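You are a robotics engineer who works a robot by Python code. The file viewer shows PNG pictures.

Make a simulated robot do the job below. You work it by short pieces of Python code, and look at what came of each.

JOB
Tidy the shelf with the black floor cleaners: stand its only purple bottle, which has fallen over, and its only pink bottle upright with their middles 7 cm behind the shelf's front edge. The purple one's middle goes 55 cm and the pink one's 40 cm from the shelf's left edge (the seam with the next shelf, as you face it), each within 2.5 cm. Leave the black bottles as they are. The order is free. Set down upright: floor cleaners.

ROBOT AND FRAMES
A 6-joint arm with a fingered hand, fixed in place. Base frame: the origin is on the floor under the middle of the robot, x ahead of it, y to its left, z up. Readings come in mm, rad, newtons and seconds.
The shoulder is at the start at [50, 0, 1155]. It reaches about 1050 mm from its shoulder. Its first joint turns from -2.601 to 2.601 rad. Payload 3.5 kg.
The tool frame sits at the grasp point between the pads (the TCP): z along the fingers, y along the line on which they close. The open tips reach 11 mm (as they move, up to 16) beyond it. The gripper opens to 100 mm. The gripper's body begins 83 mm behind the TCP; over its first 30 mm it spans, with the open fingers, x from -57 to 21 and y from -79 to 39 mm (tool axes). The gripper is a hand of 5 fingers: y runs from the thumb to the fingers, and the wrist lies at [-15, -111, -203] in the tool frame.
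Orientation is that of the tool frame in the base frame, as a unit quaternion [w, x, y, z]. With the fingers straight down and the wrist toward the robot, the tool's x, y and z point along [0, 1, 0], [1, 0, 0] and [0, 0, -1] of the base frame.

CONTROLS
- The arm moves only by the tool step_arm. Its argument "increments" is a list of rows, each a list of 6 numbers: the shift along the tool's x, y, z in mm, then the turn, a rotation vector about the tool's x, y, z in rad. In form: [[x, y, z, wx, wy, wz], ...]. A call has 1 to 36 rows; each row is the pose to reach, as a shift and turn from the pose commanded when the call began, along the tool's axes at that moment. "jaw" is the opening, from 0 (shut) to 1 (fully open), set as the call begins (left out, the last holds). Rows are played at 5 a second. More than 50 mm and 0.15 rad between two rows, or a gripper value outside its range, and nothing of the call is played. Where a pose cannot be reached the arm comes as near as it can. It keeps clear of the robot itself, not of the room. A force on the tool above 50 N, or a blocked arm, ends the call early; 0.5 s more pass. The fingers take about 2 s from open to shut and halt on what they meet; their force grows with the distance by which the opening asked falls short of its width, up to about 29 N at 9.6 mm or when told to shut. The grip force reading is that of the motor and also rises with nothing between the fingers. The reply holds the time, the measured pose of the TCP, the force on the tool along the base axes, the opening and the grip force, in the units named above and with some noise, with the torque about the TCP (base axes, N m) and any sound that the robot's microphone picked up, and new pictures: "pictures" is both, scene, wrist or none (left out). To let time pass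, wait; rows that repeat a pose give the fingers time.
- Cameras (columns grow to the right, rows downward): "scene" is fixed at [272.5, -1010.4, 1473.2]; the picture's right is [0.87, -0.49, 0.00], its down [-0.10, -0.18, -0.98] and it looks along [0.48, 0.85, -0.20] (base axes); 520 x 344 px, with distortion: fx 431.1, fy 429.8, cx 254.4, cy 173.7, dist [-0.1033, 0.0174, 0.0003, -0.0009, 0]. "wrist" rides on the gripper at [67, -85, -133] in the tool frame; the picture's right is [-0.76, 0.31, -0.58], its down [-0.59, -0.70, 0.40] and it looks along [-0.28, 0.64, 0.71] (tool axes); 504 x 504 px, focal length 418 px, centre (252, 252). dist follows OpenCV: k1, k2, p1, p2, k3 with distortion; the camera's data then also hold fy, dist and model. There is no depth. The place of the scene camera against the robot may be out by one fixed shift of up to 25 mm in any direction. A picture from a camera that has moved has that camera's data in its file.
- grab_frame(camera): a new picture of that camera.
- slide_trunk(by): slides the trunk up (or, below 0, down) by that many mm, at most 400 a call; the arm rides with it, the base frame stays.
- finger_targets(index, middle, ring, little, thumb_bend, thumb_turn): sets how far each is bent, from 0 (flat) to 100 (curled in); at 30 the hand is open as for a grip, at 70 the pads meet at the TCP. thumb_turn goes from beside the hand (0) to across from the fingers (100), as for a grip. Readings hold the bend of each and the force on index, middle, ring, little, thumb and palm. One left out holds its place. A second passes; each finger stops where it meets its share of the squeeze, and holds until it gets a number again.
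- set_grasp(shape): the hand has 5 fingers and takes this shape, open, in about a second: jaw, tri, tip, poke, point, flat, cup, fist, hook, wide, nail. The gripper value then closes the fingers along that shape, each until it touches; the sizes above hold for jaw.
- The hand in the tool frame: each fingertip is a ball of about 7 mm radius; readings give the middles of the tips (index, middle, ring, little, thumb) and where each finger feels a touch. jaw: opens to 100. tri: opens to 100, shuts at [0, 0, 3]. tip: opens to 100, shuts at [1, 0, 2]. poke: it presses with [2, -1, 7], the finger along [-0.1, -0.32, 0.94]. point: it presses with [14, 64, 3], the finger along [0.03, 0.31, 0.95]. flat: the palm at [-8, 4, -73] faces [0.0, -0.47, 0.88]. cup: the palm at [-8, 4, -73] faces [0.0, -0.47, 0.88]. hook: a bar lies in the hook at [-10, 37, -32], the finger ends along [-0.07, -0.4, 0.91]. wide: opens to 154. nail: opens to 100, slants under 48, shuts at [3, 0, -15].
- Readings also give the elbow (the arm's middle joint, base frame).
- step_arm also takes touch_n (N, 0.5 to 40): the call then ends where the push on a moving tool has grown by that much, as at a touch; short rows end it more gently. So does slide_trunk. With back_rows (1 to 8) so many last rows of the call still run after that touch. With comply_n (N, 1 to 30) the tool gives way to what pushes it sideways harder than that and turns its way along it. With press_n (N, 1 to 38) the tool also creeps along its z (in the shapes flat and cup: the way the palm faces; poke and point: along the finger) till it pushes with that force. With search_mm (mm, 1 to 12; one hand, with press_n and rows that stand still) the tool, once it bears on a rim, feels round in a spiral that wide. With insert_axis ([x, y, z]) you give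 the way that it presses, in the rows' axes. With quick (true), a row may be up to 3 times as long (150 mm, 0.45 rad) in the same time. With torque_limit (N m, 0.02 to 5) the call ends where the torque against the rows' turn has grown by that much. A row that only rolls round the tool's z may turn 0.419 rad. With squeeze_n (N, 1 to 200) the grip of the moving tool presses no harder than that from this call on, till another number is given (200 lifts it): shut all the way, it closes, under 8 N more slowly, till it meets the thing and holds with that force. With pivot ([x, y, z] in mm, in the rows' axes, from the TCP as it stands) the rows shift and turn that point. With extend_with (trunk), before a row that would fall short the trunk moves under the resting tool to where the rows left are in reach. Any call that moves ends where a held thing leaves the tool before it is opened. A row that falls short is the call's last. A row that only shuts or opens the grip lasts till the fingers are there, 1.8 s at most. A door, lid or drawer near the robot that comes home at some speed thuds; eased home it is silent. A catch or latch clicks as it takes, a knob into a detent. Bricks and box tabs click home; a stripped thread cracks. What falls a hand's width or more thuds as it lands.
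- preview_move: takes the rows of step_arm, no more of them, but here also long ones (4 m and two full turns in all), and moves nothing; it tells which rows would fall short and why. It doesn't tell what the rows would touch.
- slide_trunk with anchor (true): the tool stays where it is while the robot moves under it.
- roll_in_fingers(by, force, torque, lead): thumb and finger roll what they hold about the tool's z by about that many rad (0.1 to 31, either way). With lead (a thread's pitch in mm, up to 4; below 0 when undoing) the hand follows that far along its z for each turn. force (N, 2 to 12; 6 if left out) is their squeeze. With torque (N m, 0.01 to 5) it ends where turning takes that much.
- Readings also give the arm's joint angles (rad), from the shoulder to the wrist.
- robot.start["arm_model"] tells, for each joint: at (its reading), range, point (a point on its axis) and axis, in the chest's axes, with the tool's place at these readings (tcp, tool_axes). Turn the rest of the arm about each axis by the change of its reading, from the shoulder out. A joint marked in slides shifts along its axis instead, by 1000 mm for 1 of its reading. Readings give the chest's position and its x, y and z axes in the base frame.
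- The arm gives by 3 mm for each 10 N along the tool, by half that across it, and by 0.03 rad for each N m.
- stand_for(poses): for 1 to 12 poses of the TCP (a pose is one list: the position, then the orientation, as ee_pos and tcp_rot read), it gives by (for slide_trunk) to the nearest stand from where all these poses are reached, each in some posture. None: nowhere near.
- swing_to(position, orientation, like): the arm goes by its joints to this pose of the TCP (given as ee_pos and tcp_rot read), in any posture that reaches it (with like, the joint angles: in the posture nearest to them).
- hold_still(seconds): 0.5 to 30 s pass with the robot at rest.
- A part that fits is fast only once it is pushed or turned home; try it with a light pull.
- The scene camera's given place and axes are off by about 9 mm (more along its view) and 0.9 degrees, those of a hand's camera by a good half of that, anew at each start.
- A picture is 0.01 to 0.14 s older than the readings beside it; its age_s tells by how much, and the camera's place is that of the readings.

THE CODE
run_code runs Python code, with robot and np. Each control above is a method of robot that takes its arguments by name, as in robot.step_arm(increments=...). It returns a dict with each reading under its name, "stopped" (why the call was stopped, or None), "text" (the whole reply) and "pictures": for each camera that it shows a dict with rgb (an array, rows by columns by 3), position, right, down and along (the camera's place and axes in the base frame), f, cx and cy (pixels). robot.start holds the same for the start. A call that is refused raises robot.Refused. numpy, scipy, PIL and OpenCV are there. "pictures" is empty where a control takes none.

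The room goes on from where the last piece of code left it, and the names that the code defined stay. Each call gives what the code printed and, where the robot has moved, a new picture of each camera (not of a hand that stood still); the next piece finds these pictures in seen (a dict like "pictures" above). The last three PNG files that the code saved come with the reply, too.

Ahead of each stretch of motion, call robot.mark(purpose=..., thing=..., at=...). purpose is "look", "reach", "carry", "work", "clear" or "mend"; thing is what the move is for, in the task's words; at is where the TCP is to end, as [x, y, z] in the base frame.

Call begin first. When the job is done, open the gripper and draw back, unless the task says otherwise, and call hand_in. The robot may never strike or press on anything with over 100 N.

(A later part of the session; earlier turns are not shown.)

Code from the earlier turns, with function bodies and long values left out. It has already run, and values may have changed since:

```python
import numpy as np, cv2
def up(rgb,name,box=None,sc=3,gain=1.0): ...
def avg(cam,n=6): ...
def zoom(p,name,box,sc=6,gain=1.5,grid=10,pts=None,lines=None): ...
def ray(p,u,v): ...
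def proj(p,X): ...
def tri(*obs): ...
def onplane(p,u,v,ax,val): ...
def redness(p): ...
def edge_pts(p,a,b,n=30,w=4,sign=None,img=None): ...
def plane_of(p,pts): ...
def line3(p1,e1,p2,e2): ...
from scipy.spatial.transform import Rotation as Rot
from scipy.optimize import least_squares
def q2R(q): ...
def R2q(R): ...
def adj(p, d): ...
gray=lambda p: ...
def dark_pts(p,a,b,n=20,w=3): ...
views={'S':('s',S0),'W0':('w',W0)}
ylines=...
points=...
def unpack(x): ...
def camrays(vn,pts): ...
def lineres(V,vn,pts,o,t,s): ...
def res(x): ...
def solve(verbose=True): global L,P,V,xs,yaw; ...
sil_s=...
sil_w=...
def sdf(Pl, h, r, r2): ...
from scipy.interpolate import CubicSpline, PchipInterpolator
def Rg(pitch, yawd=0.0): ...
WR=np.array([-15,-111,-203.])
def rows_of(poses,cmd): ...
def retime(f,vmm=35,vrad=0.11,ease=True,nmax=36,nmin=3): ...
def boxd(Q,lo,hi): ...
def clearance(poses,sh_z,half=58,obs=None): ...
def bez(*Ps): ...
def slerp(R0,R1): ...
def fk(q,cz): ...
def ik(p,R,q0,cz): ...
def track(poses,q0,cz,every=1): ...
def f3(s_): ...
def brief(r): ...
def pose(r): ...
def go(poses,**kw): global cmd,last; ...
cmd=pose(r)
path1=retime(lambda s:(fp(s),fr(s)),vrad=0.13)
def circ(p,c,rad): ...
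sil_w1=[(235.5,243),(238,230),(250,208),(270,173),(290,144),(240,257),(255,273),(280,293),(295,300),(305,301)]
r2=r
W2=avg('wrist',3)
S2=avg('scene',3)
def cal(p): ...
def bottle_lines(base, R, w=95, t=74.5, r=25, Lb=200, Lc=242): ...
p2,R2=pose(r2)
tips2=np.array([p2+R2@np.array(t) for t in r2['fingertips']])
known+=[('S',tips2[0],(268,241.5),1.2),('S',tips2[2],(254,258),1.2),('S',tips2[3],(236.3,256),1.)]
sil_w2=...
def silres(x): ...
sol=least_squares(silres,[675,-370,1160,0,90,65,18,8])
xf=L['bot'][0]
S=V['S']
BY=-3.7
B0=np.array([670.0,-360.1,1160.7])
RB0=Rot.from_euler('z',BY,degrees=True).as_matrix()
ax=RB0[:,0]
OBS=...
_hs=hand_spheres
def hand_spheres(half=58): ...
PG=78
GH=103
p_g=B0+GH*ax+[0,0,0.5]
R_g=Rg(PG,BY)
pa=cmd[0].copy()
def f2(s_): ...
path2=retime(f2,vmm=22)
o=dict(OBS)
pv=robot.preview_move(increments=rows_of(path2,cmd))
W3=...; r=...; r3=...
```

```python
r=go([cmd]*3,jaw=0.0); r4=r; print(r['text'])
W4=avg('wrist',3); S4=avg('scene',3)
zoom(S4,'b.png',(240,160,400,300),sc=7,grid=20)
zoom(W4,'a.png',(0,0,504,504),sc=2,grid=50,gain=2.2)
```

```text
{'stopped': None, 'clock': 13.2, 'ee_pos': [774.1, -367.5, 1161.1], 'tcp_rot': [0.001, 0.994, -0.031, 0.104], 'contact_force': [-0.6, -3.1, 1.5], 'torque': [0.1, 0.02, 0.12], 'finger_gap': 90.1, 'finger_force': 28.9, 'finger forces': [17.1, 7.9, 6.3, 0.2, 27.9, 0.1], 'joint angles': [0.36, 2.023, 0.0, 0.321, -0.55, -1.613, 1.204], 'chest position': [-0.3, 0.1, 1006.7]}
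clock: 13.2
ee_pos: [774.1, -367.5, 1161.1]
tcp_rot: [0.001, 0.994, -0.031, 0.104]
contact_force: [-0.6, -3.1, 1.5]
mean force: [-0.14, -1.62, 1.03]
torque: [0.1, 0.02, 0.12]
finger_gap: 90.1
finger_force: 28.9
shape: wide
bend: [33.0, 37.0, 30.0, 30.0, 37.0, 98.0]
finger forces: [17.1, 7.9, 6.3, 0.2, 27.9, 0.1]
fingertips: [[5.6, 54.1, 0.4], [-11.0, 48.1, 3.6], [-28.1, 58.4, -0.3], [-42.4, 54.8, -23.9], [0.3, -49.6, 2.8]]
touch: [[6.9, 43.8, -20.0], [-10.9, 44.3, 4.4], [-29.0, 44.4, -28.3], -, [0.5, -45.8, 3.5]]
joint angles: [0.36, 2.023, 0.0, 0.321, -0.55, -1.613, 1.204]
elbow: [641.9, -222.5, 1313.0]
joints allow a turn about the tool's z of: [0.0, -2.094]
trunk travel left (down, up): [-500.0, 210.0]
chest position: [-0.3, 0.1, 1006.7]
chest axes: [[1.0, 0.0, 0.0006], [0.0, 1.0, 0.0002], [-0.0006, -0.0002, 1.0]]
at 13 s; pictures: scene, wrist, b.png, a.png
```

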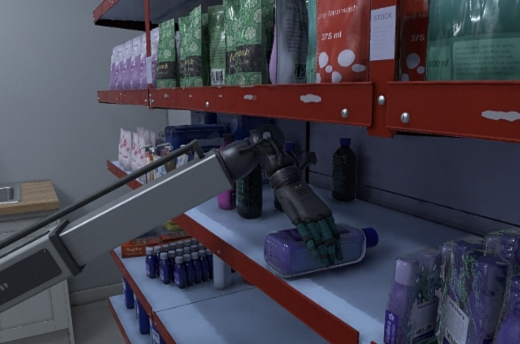

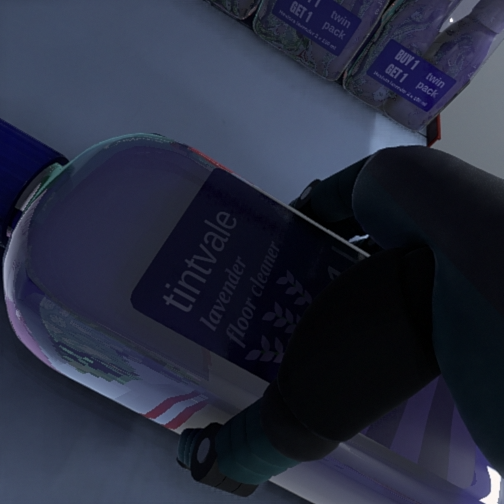

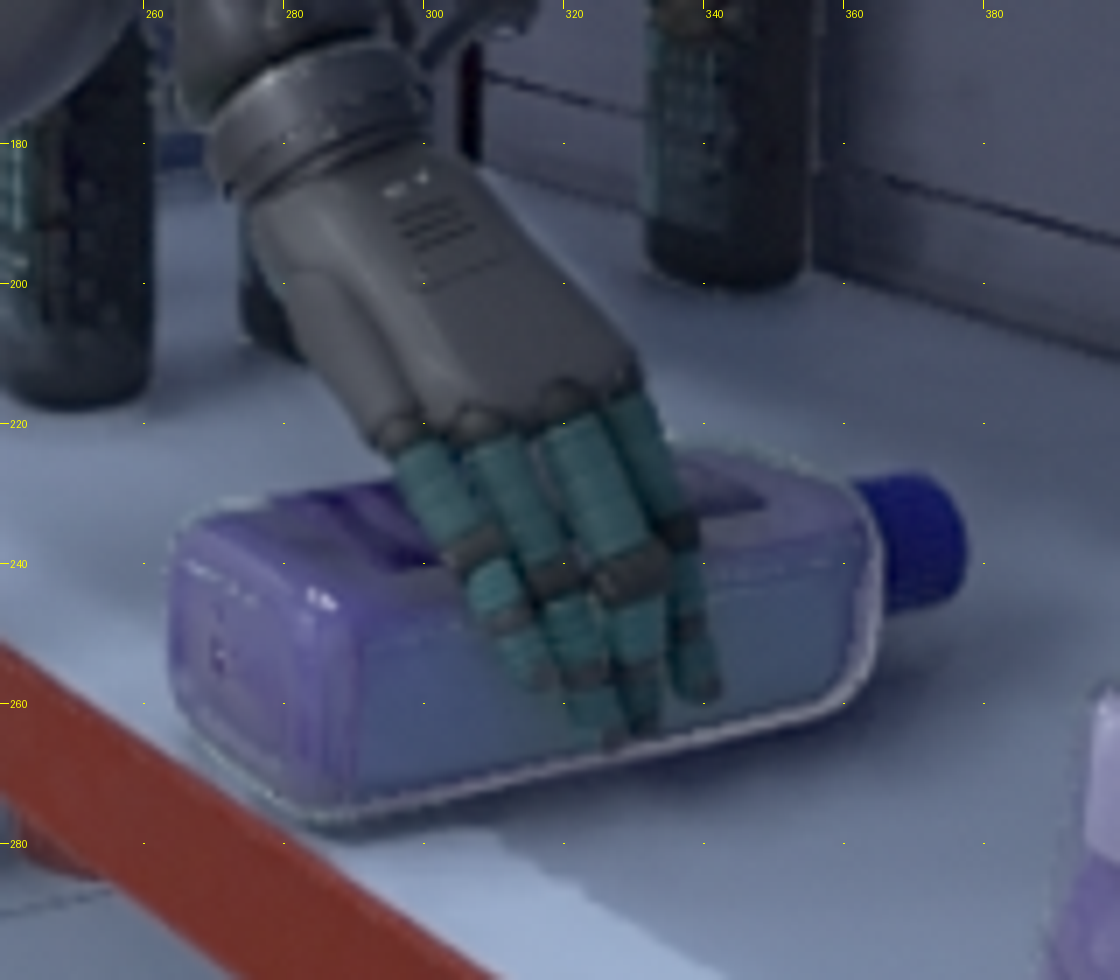

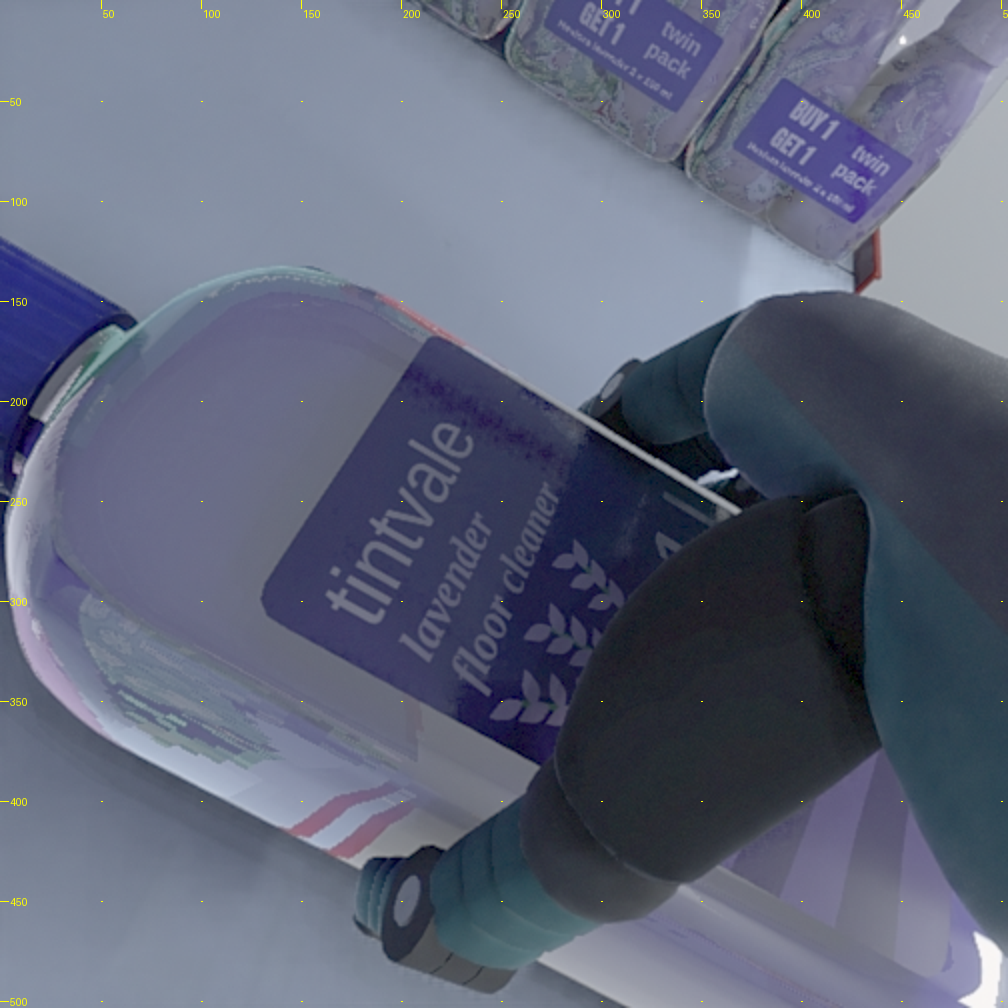

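```python
ZS=1124.; XT=721.; YP=-305.
pg0=cmd[0].copy()
mf=PchipInterpolator([0,6,15,40,70,90],[0,7,11,16,16,12])
def f3(a):
    t=np.radians(a); u=a/90; e=u*u*(3-2*u)*0.5+0.5*u
    z=pg0[2]-36.5+mf(a)+14+(GH-14)*np.sin(t)+22.5*np.cos(t)
    p=np.array([pg0[0]+(XT-pg0[0])*e,pg0[1]+(YP-pg0[1])*e,z])
    return p,Rg(PG-a,BY*(1-e))
full=retime(lambda s_:f3(90*s_))
print(clearance(full,1006,half=55))
q=track(full,r4['joint angles'],1006.7,3)
Rrel=R_g.T@RB0; prel=R_g.T@(B0-pose(r4)[0])
def bottle_clear(poses):
    out=[]
    for p,R in poses:
        Rb=R@Rrel; b=p+R@prel
        lip=np.array([[654,b[1],1142],[648,b[1],1142]])
        d=sdf((lip-b)@Rb,np.array([0,47,36.5]),24,14).min()
        top=max((b+Rb@[242,0,sg*19])[2] for sg in(-1,1))
        out.append((round(float(d)),round(float(1421-top))))
    return out
print(bottle_clear(full))
robot.mark(purpose='carry',thing='purple bottle',at=[XT,YP,ZS+GH])
seg=retime(lambda s_:f3(25*s_),vrad=0.08)
r=go(seg); r5=r; print(r['text'])
W5=avg('wrist',2); S5=avg('scene',2)
p5,R5=pose(r5)
zoom(S5,'b.png',(220,130,400,300),sc=7,grid=20,lines=[proj(V['S'],l) for l in bottle_lines(p5+R5@prel,R5@Rrel,94,73,24,195)])
zoom(W5,'a.png',(0,0,504,504),sc=2,grid=50,gain=2.2)
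```

```text
{'upper': (7.5, 'wrist', 3), 'lip': (22.0, 'knuckle', 19), 'shelf': (25.2, 'finger', 0), 'reach': (543, 797, 30)}
0 [ 772. -366. 1165.] [ 0.36  2.03  0.32 -0.55 -1.6   1.21] []
3 [ 768. -362. 1188.] [ 0.37  2.06  0.29 -0.5  -1.49  1.29] []
6 [ 759. -350. 1215.] [ 0.39  2.09  0.23 -0.43 -1.28  1.42] []
9 [ 747. -336. 1234.] [ 0.4   2.09  0.17 -0.39 -1.03  1.57] []
12 [ 735. -322. 1244.] [ 0.4   2.06  0.12 -0.4  -0.76  1.76] []
15 [ 725. -310. 1245.] [ 0.4   1.98  0.08 -0.59 -0.47  2.12] []
18 [ 721. -305. 1240.] [ 0.39  1.91  0.06 -0.98 -0.32  2.6 ] []
19 [ 721. -305. 1240.] [ 0.39  1.9   0.06 -1.05 -0.31  2.68] []
[(15, 235), (15, 223), (16, 207), (17, 188), (19, 166), (21, 145), (23, 125), (24, 107), (26, 91), (26, 77), (26, 65), (25, 55), (24, 47), (22, 41), (22, 38), (23, 37), (26, 39), (28, 41), (30, 43), (31, 44)]
{'stopped': None, 'clock': 15.7, 'ee_pos': [760.7, -352.9, 1209.3], 'tcp_rot': [0.006, 0.948, -0.024, 0.317], 'contact_force': [1.3, 0.0, -8.9], 'torque': [-0.05, -0.03, -0.01], 'finger_gap': 78.9, 'finger_force': 28.9, 'finger forces': [12.4, 11.7, 2.3, 0.0, 26.8, 0.0], 'joint angles': [0.382, 2.086, 0.0, 0.243, -0.438, -1.318, 1.4], 'chest position': [0.4, 0.0, 1006.6]}
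clock: 15.7
ee_pos: [760.7, -352.9, 1209.3]
tcp_rot: [0.006, 0.948, -0.024, 0.317]
contact_force: [1.3, 0.0, -8.9]
torque: [-0.05, -0.03, -0.01]
finger_gap: 78.9
finger_force: 28.9
shape: wide
bend: [33.0, 35.0, 31.0, 30.0, 30.0, 99.0]
finger forces: [12.4, 11.7, 2.3, 0.0, 26.8, 0.0]
fingertips: [[5.8, 53.0, 0.9], [-10.7, 51.1, 4.0], [-27.7, 55.2, 1.4], [-43.6, 54.4, -21.6], [-0.4, -47.4, 3.7]]
touch: [[6.2, 48.4, -4.2], [-11.3, 46.6, 3.7], [-28.9, 46.4, -13.9], -, [-1.1, -41.8, 4.2]]
joint angles: [0.382, 2.086, 0.0, 0.243, -0.438, -1.318, 1.4]
elbow: [550.2, -202.2, 1315.5]
joints allow a turn about the tool's z of: [0.873, -2.793]
trunk travel left (down, up): [-500.0, 210.0]
chest position: [0.4, 0.0, 1006.6]
chest axes: [[1.0, 0.0, -0.0001], [0.0, 1.0, 0.0003], [0.0001, -0.0003, 1.0]]
at 16 s; pictures: scene, wrist, b.png, a.png
```

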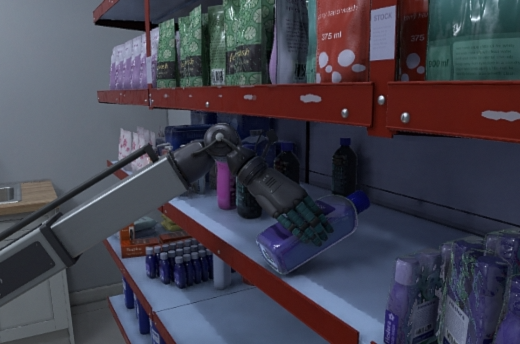

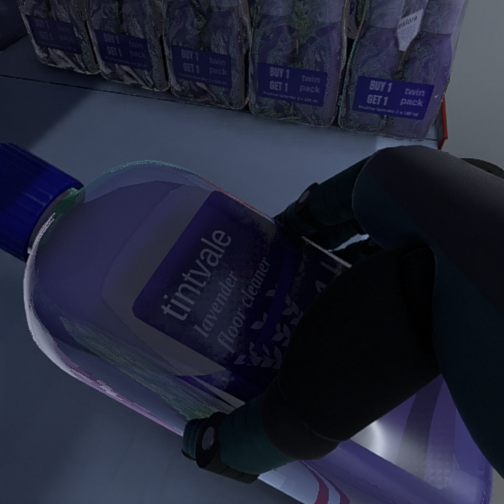

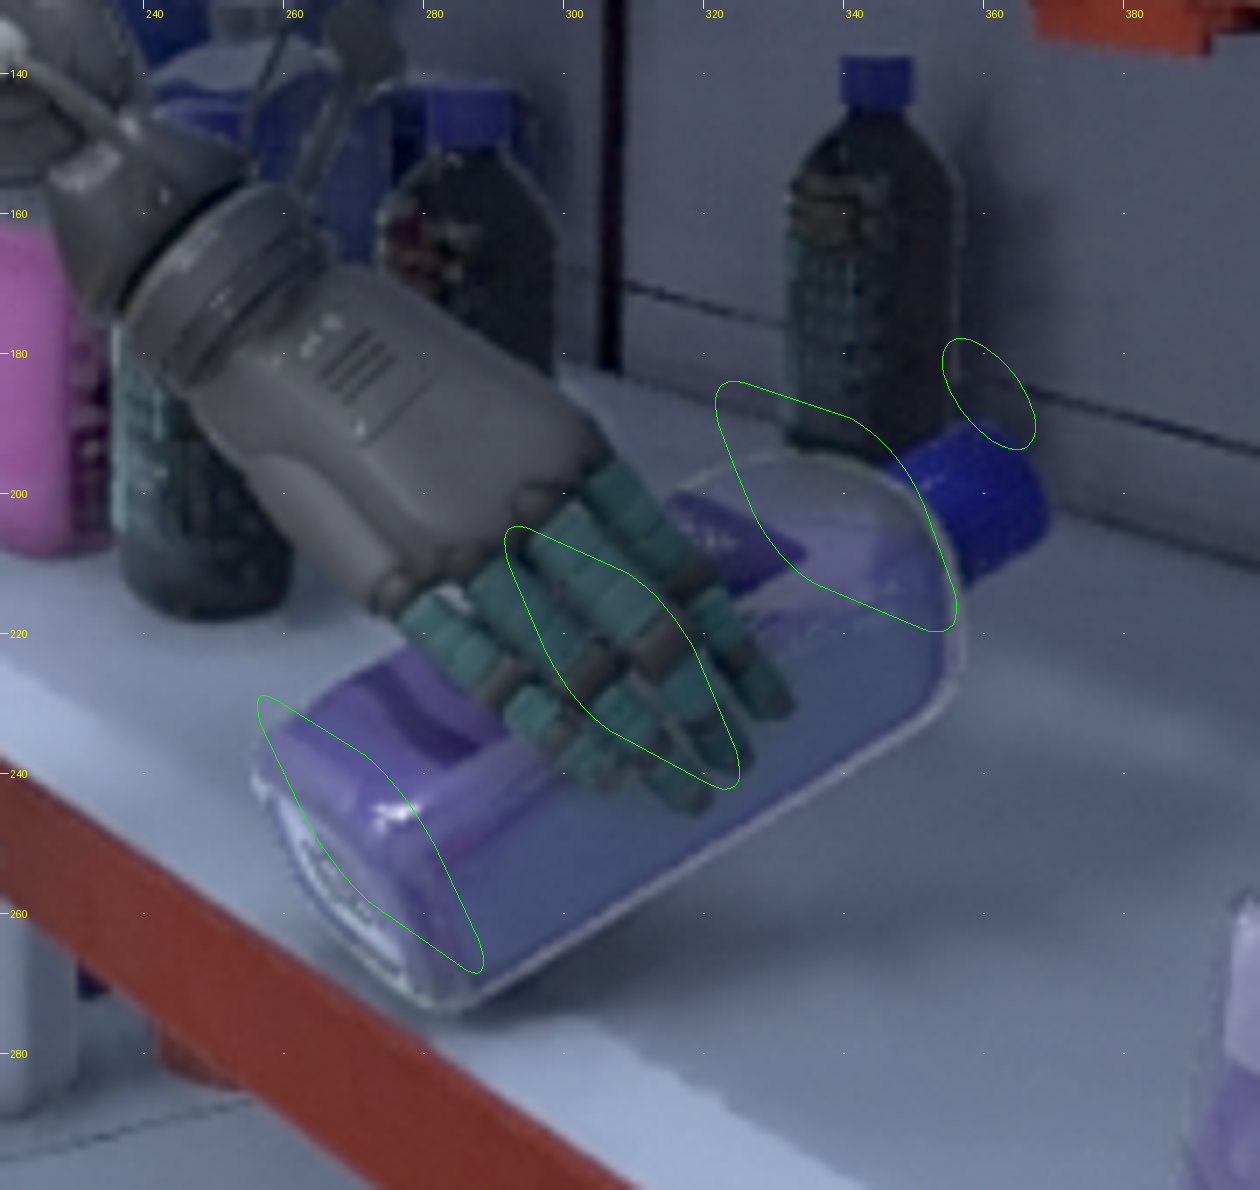

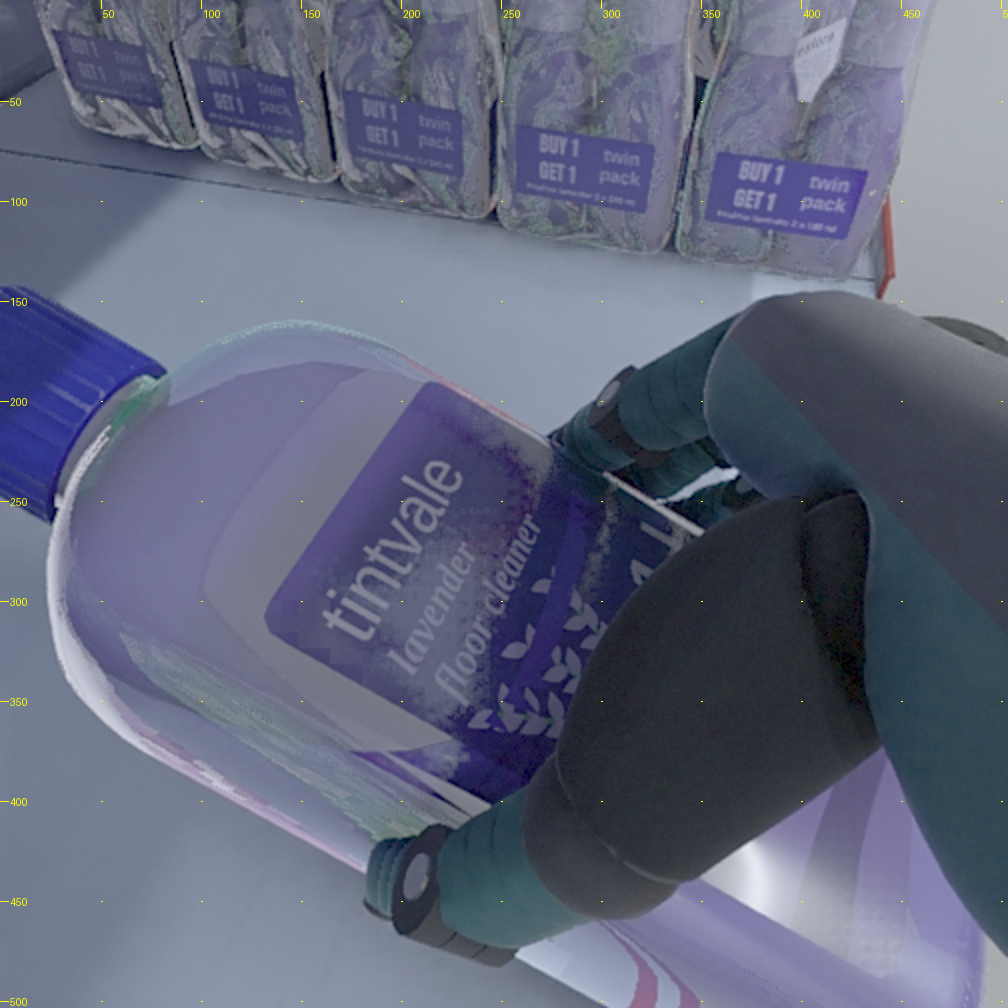

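```python
zoom(W3,'a.png',(110,140,370,400),sc=4.5,grid=20,gain=2.6)
zoom(W5,'b.png',(110,160,370,420),sc=4.5,grid=20,gain=2.4)
zoom(S5,'c.png',(245,180,380,285),sc=10,grid=10,gain=1.6)
```

```text
at 16 s; pictures: a.png, b.png, c.png
```

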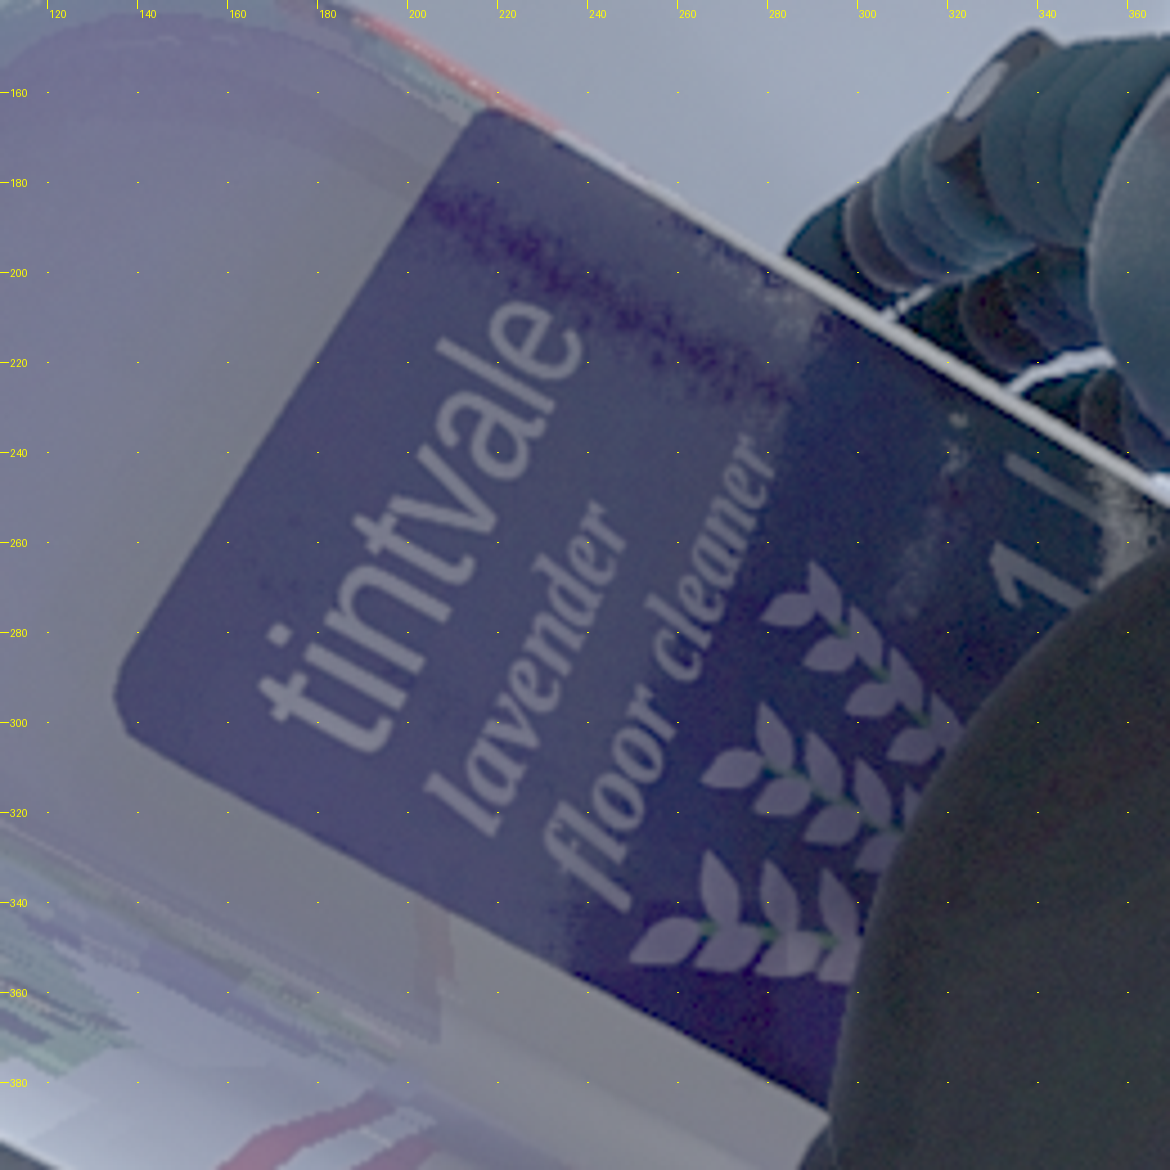

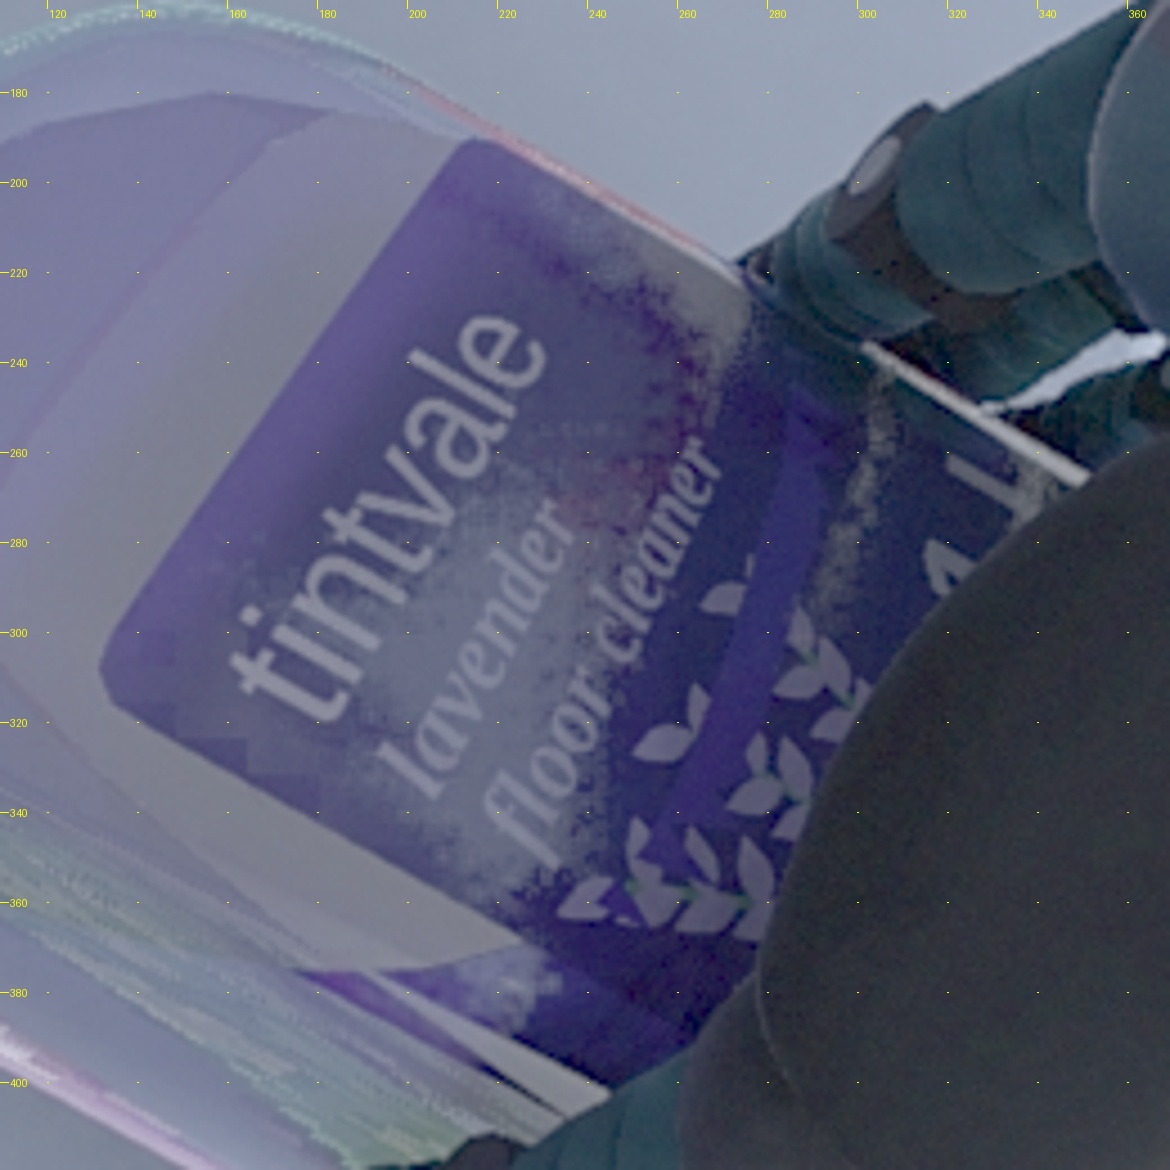

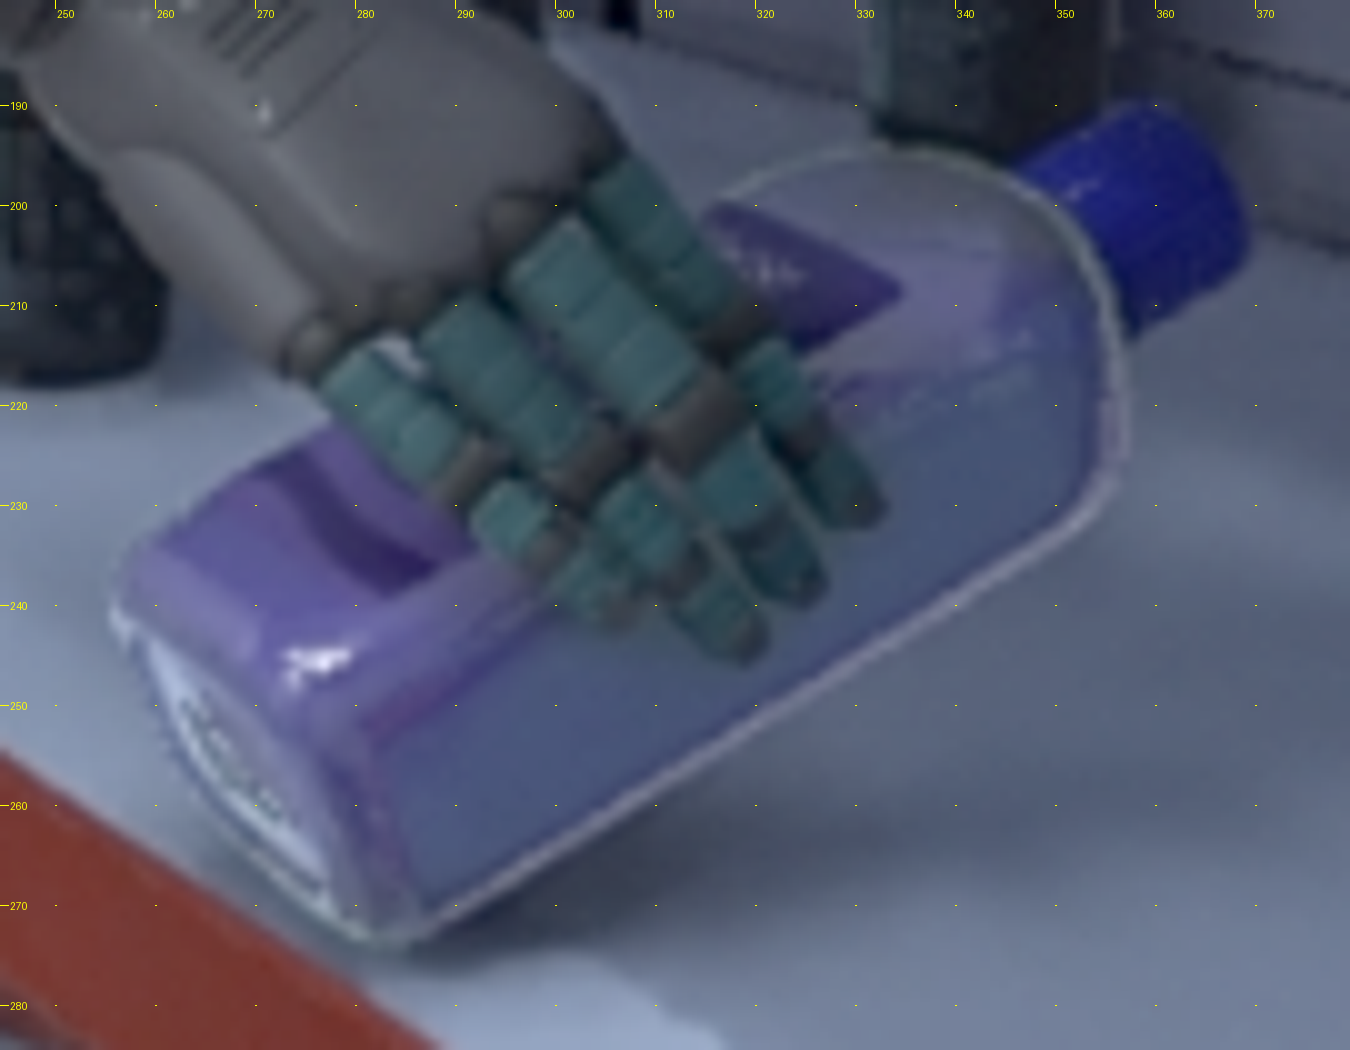

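```python
f3w=[(171.5,280),(208,217),(219.5,164),(135.5,295),(249,353),(265,313.5),(279,277),(334,243),(218,323.5),(247,340.5),(243,252)]
f5w=[(165.5,296.5),(202,239),(215,190.5),(131.5,309),(233,363),(250,327.5),(265,294),(321,263),(205,335.5),(231,351),(233,271.5)]
W3c=cal(W3)
def hit_bottle(p,u,v,b,Rb):
    o,d=ray(p,u,v); t=0
    for _ in range(80): t+=sdf((o+d*t-b)@Rb,np.array([0,47,36.5]),24,14)*0.9
    return (o+d*t-b)@Rb
FB=np.array([hit_bottle(W3c,u,v,B0,RB0) for u,v in f3w]); print(FB.round(1))
def capsdf(Pl):
    a=np.stack([np.linalg.norm(Pl[...,1:],axis=-1)-CR+2,np.abs(Pl[...,0]-(CL-15))-15+2],-1)
    return np.linalg.norm(np.maximum(a,0),axis=-1)+np.minimum(a.max(-1),0)-2
def silpts(p,pts,b,Rb,f,xmax=1e9):
    out=[]
    for u,v in pts:
        o,d=ray(p,u,v); s0=(b+Rb[:,0]*120-o)@d
        Pl=(o+np.arange(s0-170,s0+170,.7)[:,None]*d-b)@Rb
        out.append(f(Pl[Pl[:,0]<xmax]).min())
    return np.array(out)
body=lambda Pl:sdf(Pl,np.array([0,47,36.5]),24,14)
cap0=[(362,228.3),(370,227),(375,230.5),(377.5,238),(375.5,244.5),(367,247)]
def fc(x):
    global CR,CL
    CR,CL=x; return silpts(V['S'],cap0,B0,RB0,capsdf)
so=least_squares(fc,[19,242.]); CR,CL=so.x; print('cap',so.x,so.fun.round(1))
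def fitpose(b0,Rb0,Sv=None,sbody=(),scap=(),Wv=None,wf=None,wi=None,wbody=(),wcap=()):
    def rs(x):
        b=b0+x[:3];Rb=Rb0@Rot.from_rotvec(x[3:]/100).as_matrix(); r=[x/200]
        if len(sbody): r.append(silpts(Sv,sbody,b,Rb,body,215)/1.2)
        if len(scap): r.append(silpts(Sv,scap,b,Rb,capsdf)/1.2)
        if wf is not None: r.append(((proj(Wv,b+(FB if wi is None else FB[wi])@Rb.T)-wf)/2).ravel())
        if len(wbody): r.append(silpts(Wv,wbody,b,Rb,body,215)/1.2)
        if len(wcap): r.append(silpts(Wv,wcap,b,Rb,capsdf)/1.2)
        return np.concatenate(r)
    so=least_squares(rs,np.zeros(6),diff_step=None,x_scale=1.0); x=so.x
    print('res',so.fun[6:].round(1))
    return b0+x[:3],Rb0@Rot.from_rotvec(x[3:]/100).as_matrix()
sb5=[(255.3,240),(257.5,233.5),(268,226.3),(276,222),(258.5,251),(262,259),(270,267.5),(277,272.5),(283,274.3),(290,271.5),(310,259),(330,246.8),(348,235.5)]
sc5=[(348,195),(357,189.7),(363,191.5),(367.5,197),(369.3,204),(366,208),(359,212.3)]
b5,Rb5=fitpose(p5+R5@prel,R5@Rrel,V['S'],sb5,sc5,cal(W5),np.array(f5w))
print('base',b5.round(1),'axes',Rb5.round(3))
print('TCP in bottle frame',((p5-b5)@Rb5).round(1),'rel rot vs plan (deg, bottle axes)',np.degrees(Rot.from_matrix((R5@Rrel).T@Rb5).as_rotvec()).round(1))
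G=np.array(np.meshgrid(np.arange(0,40,1.),np.arange(-47,47.1,1),np.arange(-37,37,1.))).reshape(3,-1).T; G=G[np.abs(body(G))<0.3]
print('lowest z',(b5+G@Rb5.T)[:,2].min())
for t in ([6.2,48.4,-4.2],[-11.3,46.6,3.7],[-28.9,46.4,-13.9],[-1.1,-41.8,4.2]): 
    a=(p5+R5@t-b5)@Rb5; print(a.round(1),body(a).round(1))
```

```text
[[140.9  23.   36.5]
 [140.8  -5.6  36.5]
 [147.2 -34.8  33.4]
 [147.6  32.   34.7]
 [110.3  31.3  35. ]
 [110.2  17.3  36.5]
 [109.9   1.7  36.5]
 [ 93.6 -26.9  36.2]
 [122.6  28.1  36. ]
 [112.4  28.4  35.9]
 [124.8   0.   36.5]]
cap [ 19.79066582 236.42050416] [-1.4 -1.5 -0.8  0.3  1.7  1.7]
res [ 0.  -0.7  0.5  0.1  1.4  1.9  2.2  0.9 -0.   0.1 -0.1  0.2  0.2  1.
  1.   0.   0.   0.1  0.4  0.4 -0.1 -0.  -0.1  0.6  0.5  0.8  0.5  0.3
  0.3 -0.1  0.2 -0.   0.3  0.2  0.1  0.2  0.5  0.1  0.6  0.3 -0.1  0.1]
base [ 667.7 -343.9 1155.7] axes [[ 0.925  0.089 -0.369]
 [-0.095  0.996  0.004]
 [ 0.368  0.031  0.929]]
TCP in bottle frame [106.6   1.   15.4] rel rot vs plan (deg, bottle axes) [ 0.5  3.3 -2.7]
lowest z 1125.146257689055
[113.8 -47.   21.6] 1.7
[ 98.9 -46.1   9.4] -0.9
[ 77.3 -46.8  21.7] 1.5
[104.7  42.7  10.6] -4.3
at 16 s; pictures: none, as the robot has not moved
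```

```python
def Rbot(a,yawd=0.): return Rot.from_euler('z',yawd,degrees=True).as_matrix()@Rot.from_euler('y',-a,degrees=True).as_matrix()
Gs=G[::3]
def plan_turn(b,Rb,p,R,yaw_end,xy_end,m_end,m_mid=9):
    Rt=Rb.T@R; pt=(p-b)@Rb      # tool in the bottle frame
    fR=slerp(Rb,Rbot(90,yaw_end)); low0=(b+Gs@Rb.T)[:,2].min()-ZS
    c0=b+Rb@[100,0,0]
    mf=PchipInterpolator([0,.2,.7,1],[low0,max(low0,m_mid),m_mid+2,m_end])
    def f(u):
        Rn=fR(u); e=u
        c=np.r_[c0[:2]+(np.array(xy_end)-c0[:2])*e,0]
        bb=c-Rn@[100,0,0]; bb[2]=ZS+mf(u)-(Gs@Rn.T)[:,2].min()
        return bb+Rn@pt,Rn@Rt
    return f
for ye in (0,-6,5):
    f=plan_turn(b5,Rb5,p5,R5,ye,(XT,YP),8)
    full=retime(f); print(ye,clearance(full,1006,half=52)); q=track(full,r5['joint angles'],1006.7,30)
Rrel=R5.T@Rb5; prel=R5.T@(b5-p5); print(bottle_clear(full)); print(cmd[0],p5)
```

```text
0 {'upper': (13.7, 'wrist', 0), 'lip': (19.9, 'knuckle', 14), 'shelf': (38.2, 'knuckle', 14), 'reach': (528, 718, 31)}
0 [ 760. -352. 1212.] [ 0.39  2.09  0.24 -0.43 -1.3   1.41] []
14 [ 706. -304. 1239.] [ 0.4   1.88  0.05 -1.37 -0.27  3.  ] []
-6 {'upper': (13.9, 'wrist', 0), 'lip': (20.4, 'knuckle', 14), 'shelf': (38.6, 'knuckle', 14), 'reach': (533, 718, 30)}
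0 [ 760. -352. 1212.] [ 0.39  2.09  0.24 -0.43 -1.3   1.41] []
14 [ 706. -302. 1239.] [ 0.35  1.87  0.05 -1.48 -0.41  3.07] [6]
5 {'upper': (13.6, 'wrist', 0), 'lip': (19.3, 'knuckle', 14), 'shelf': (37.7, 'knuckle', 14), 'reach': (528, 718, 31)}
0 [ 760. -352. 1212.] [ 0.39  2.09  0.24 -0.43 -1.3   1.41] []
14 [ 706. -305. 1239.] [ 0.44  1.88  0.05 -1.16 -0.15  2.82] []
[(18, 153), (19, 141), (21, 125), (23, 106), (24, 90), (25, 76), (25, 64), (24, 55), (23, 48), (22, 43), (23, 40), (25, 41), (27, 43), (29, 46), (30, 47)]
[ 760.7091736  -352.34770468 1210.52088149] [ 760.7 -352.9 1209.3]
at 16 s; pictures: none, as the robot has not moved
```

```python
f=plan_turn(b5,Rb5,p5,R5,2,(XT,YP),20)
full=retime(f); q=track(full,r5['joint angles'],1006.7,2)
off=cmd[0]-p5
seg=[(p+off,R) for p,R in retime(lambda u:f(0.58*u),vrad=0.10)]
r=go(seg); r6=r; print(r['text'])
W6=avg('wrist',2); S6=avg('scene',2)
p6,R6=pose(r6)
zoom(S6,'b.png',(210,130,360,290),sc=7,grid=10,lines=[proj(V['S'],l) for l in bottle_lines(p6+R6@prel,R6@Rrel,94,73,24,195,237)])
zoom(W6,'a.png',(110,160,370,420),sc=4.5,grid=20,gain=2.2,pts=proj(cal(W6),p6+R6@prel+FB@(R6@Rrel).T))
```

```text
0 [ 760. -352. 1212.] [ 0.39  2.09  0.24 -0.43 -1.3   1.41] []
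2 [ 753. -347. 1225.] [ 0.4   2.1   0.21 -0.4  -1.2   1.46] []
4 [ 744. -339. 1238.] [ 0.41  2.1   0.17 -0.36 -1.03  1.55] []
6 [ 734. -330. 1246.] [ 0.42  2.08  0.13 -0.35 -0.84  1.65] []
8 [ 725. -322. 1249.] [ 0.42  2.04  0.1  -0.39 -0.64  1.79] []
10 [ 716. -314. 1250.] [ 0.42  1.98  0.07 -0.52 -0.43  2.04] []
12 [ 708. -307. 1251.] [ 0.42  1.92  0.06 -0.9  -0.27  2.5 ] []
14 [ 706. -305. 1251.] [ 0.41  1.9   0.05 -1.22 -0.23  2.86] []
{'stopped': None, 'clock': 18.0, 'ee_pos': [728.7, -324.9, 1249.2], 'tcp_rot': [0.005, 0.786, 0.004, 0.618], 'contact_force': [-0.6, -0.4, -10.1], 'torque': [0.02, 0.03, 0.02], 'finger_gap': 78.9, 'finger_force': 29.2, 'finger forces': [11.5, 12.4, 1.9, 0.0, 25.6, 0.0], 'joint angles': [0.421, 2.054, 0.0, 0.11, -0.368, -0.703, 1.747], 'chest position': [0.3, 0.1, 1006.6]}
clock: 18.0
ee_pos: [728.7, -324.9, 1249.2]
tcp_rot: [0.005, 0.786, 0.004, 0.618]
contact_force: [-0.6, -0.4, -10.1]
torque: [0.02, 0.03, 0.02]
finger_gap: 78.9
finger_force: 29.2
shape: wide
bend: [33.0, 35.0, 31.0, 30.0, 42.0, 99.0]
finger forces: [11.5, 12.4, 1.9, 0.0, 25.6, 0.0]
fingertips: [[3.9, 52.7, 0.0], [-12.4, 50.4, 3.8], [-28.3, 56.1, 0.6], [-43.6, 54.4, -21.6], [-2.1, -46.7, 3.9]]
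touch: [[5.2, 47.5, -5.3], [-11.6, 47.3, 4.1], [-29.9, 46.3, -13.0], -, [-1.9, -41.8, 4.2]]
joint angles: [0.421, 2.054, 0.0, 0.11, -0.368, -0.703, 1.747]
elbow: [446.1, -176.7, 1236.3]
joints allow a turn about the tool's z of: [1.92, -0.524]
trunk travel left (down, up): [-500.0, 210.0]
chest position: [0.3, 0.1, 1006.6]
chest axes: [[1.0, 0.0, 0.0], [0.0, 1.0, 0.0002], [0.0, -0.0002, 1.0]]
at 18 s; pictures: scene, wrist, b.png, a.png
```

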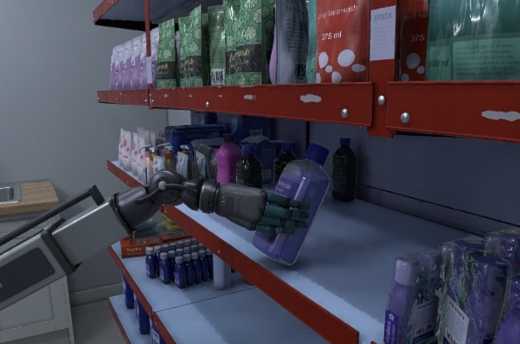

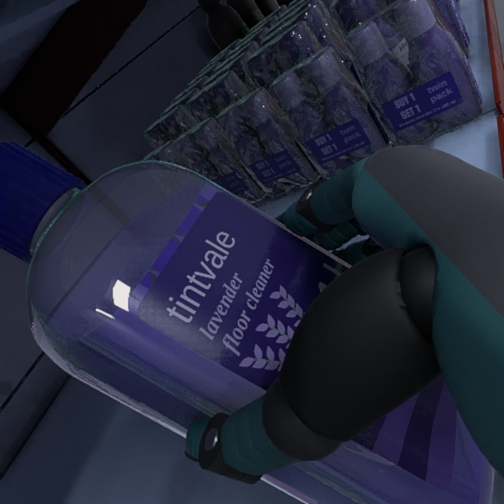

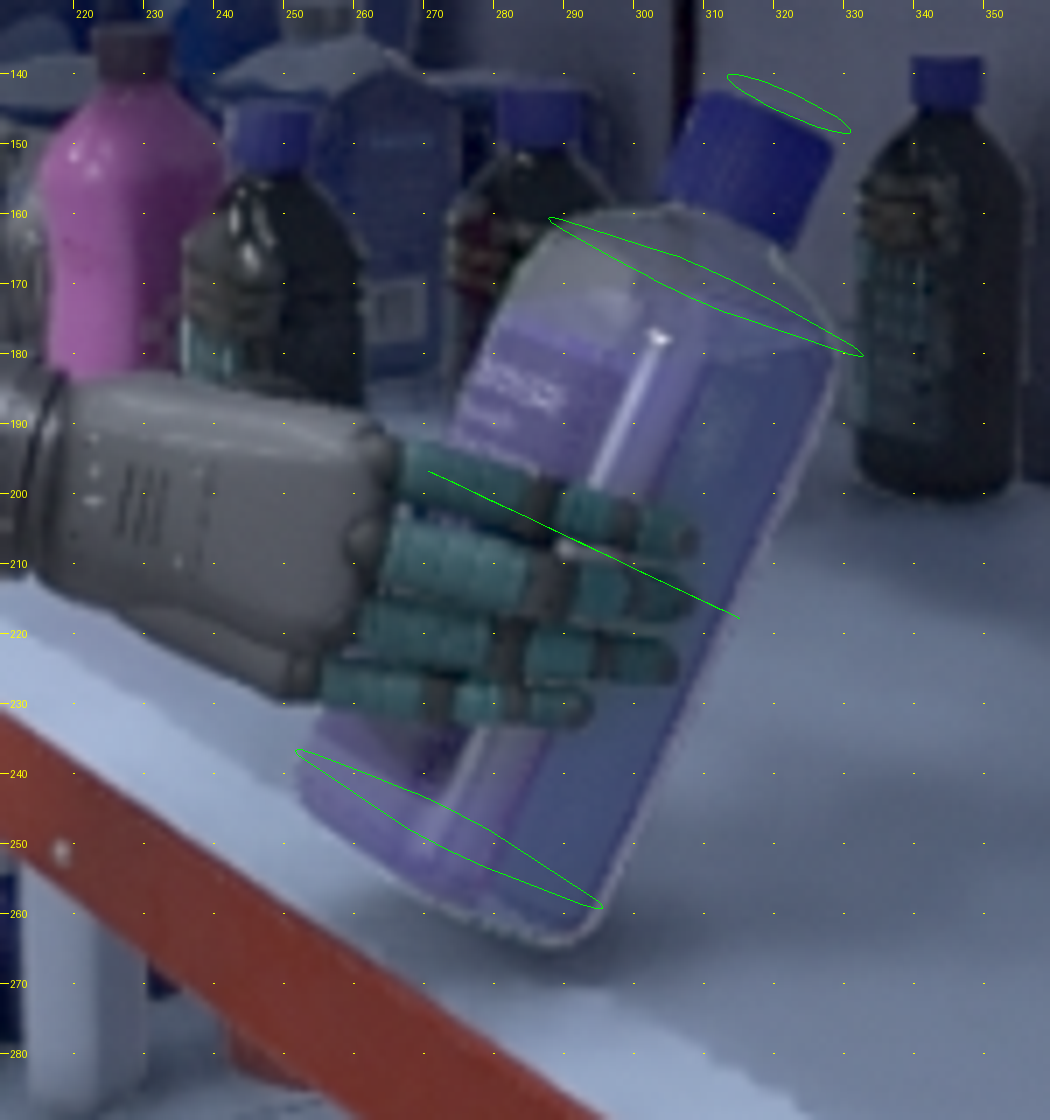

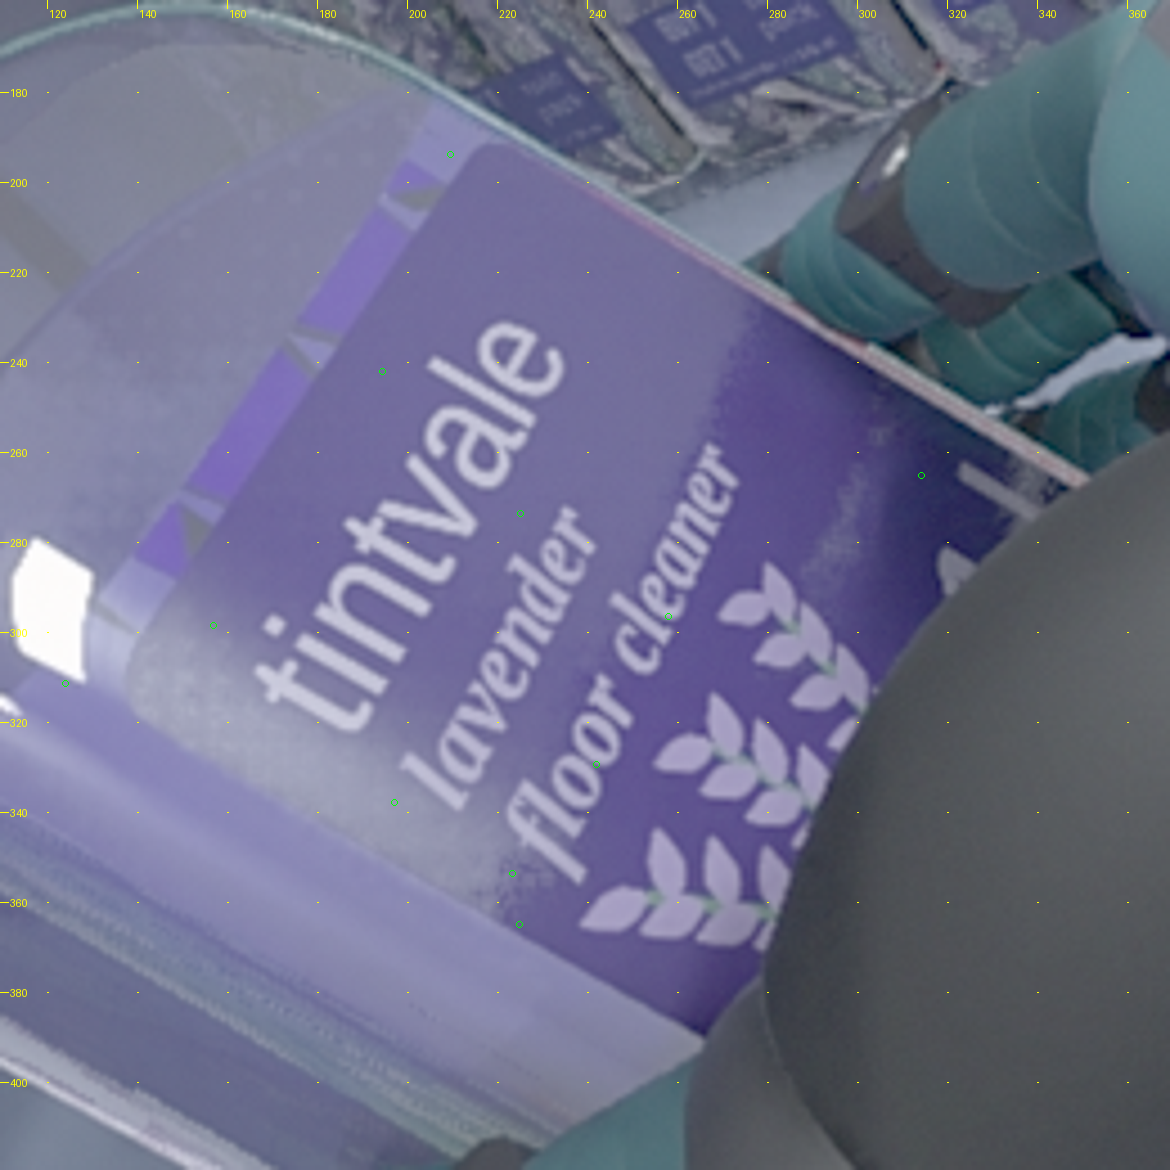

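```python
for Wk,rk in ((W3,r3),(W5,r5),(W6,r6)):
    p,R=pose(rk); print((R.T@(Wk['position']-p)).round(1),(R.T@Wk['along']).round(3),(R.T@Wk['right']).round(3))
f6w=[(170.3,298.5),(205.5,240.5),(218,191.5),(137,311),(238,365),(254.5,329.5),(269,295.5),(323.5,264),(210.5,337.5),(237,354),(237,273)]
zoom(S6,'c.png',(240,135,340,275),sc=8,grid=10,gain=1.6)
sb6=[(251.7,240),(253.5,233),(254,245),(262,252),(275,259.5),(283,263.5),(290,264.5),(294.5,261),(300,249),(310,226.5),(320,203),(327,186.5),(275,189),(279,179)]
sc6=[(305,154),(308.5,146),(312,142.3),(320,145),(328,150),(327,156.5),(324,162.5)]
b6,Rb6=fitpose(p6+R6@prel,R6@Rrel,V['S'],sb6,sc6,cal(W6),np.array(f6w))
print('base',b6.round(1),'axes',Rb6.round(3))
print('TCP in bottle frame',((p6-b6)@Rb6).round(1),'rel rot vs plan (deg, bottle axes)',np.degrees(Rot.from_matrix((R6@Rrel).T@Rb6).as_rotvec()).round(1))
print('lowest z',(b6+G@Rb6.T)[:,2].min(), cmd[0], Rot.from_matrix(cmd[1].T@R6).as_rotvec())
```

```text
[  66.5  -85.7 -133.3] [-0.283  0.641  0.714] [-0.758  0.307 -0.576]
[  67.6  -86.1 -131.6] [-0.282  0.642  0.713] [-0.758  0.307 -0.576]
[  66.   -84.7 -133.9] [-0.282  0.641  0.714] [-0.756  0.31  -0.576]
res [-1.2  0.4 -2.1 -0.5 -0.2  1.5  1.  -0.5 -0.8 -1.1 -2.  -2.6 -1.8 -1.
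 -0.   0.1 -1.8 -2.  -1.4  1.4  0.9 -0.4 -0.   0.2  0.2  0.9 -0.2 -0.1
  0.4  0.   0.3  0.1  0.1  0.4  0.2  0.8 -0.  -0.1  0.4 -0.2  0.1 -0.
 -0.1]
base [ 688.2 -324.3 1146.2] axes [[ 0.471  0.024 -0.882]
 [-0.029  0.999  0.012]
 [ 0.881  0.021  0.472]]
TCP in bottle frame [109.9   2.4  12.9] rel rot vs plan (deg, bottle axes) [-0.9 -0.9  0.4]
lowest z 1133.3031112905653 [ 727.1240903  -324.02683628 1249.92461046] [-0.0007234  -0.0053466   0.00253728]
at 18 s; pictures: c.png
```

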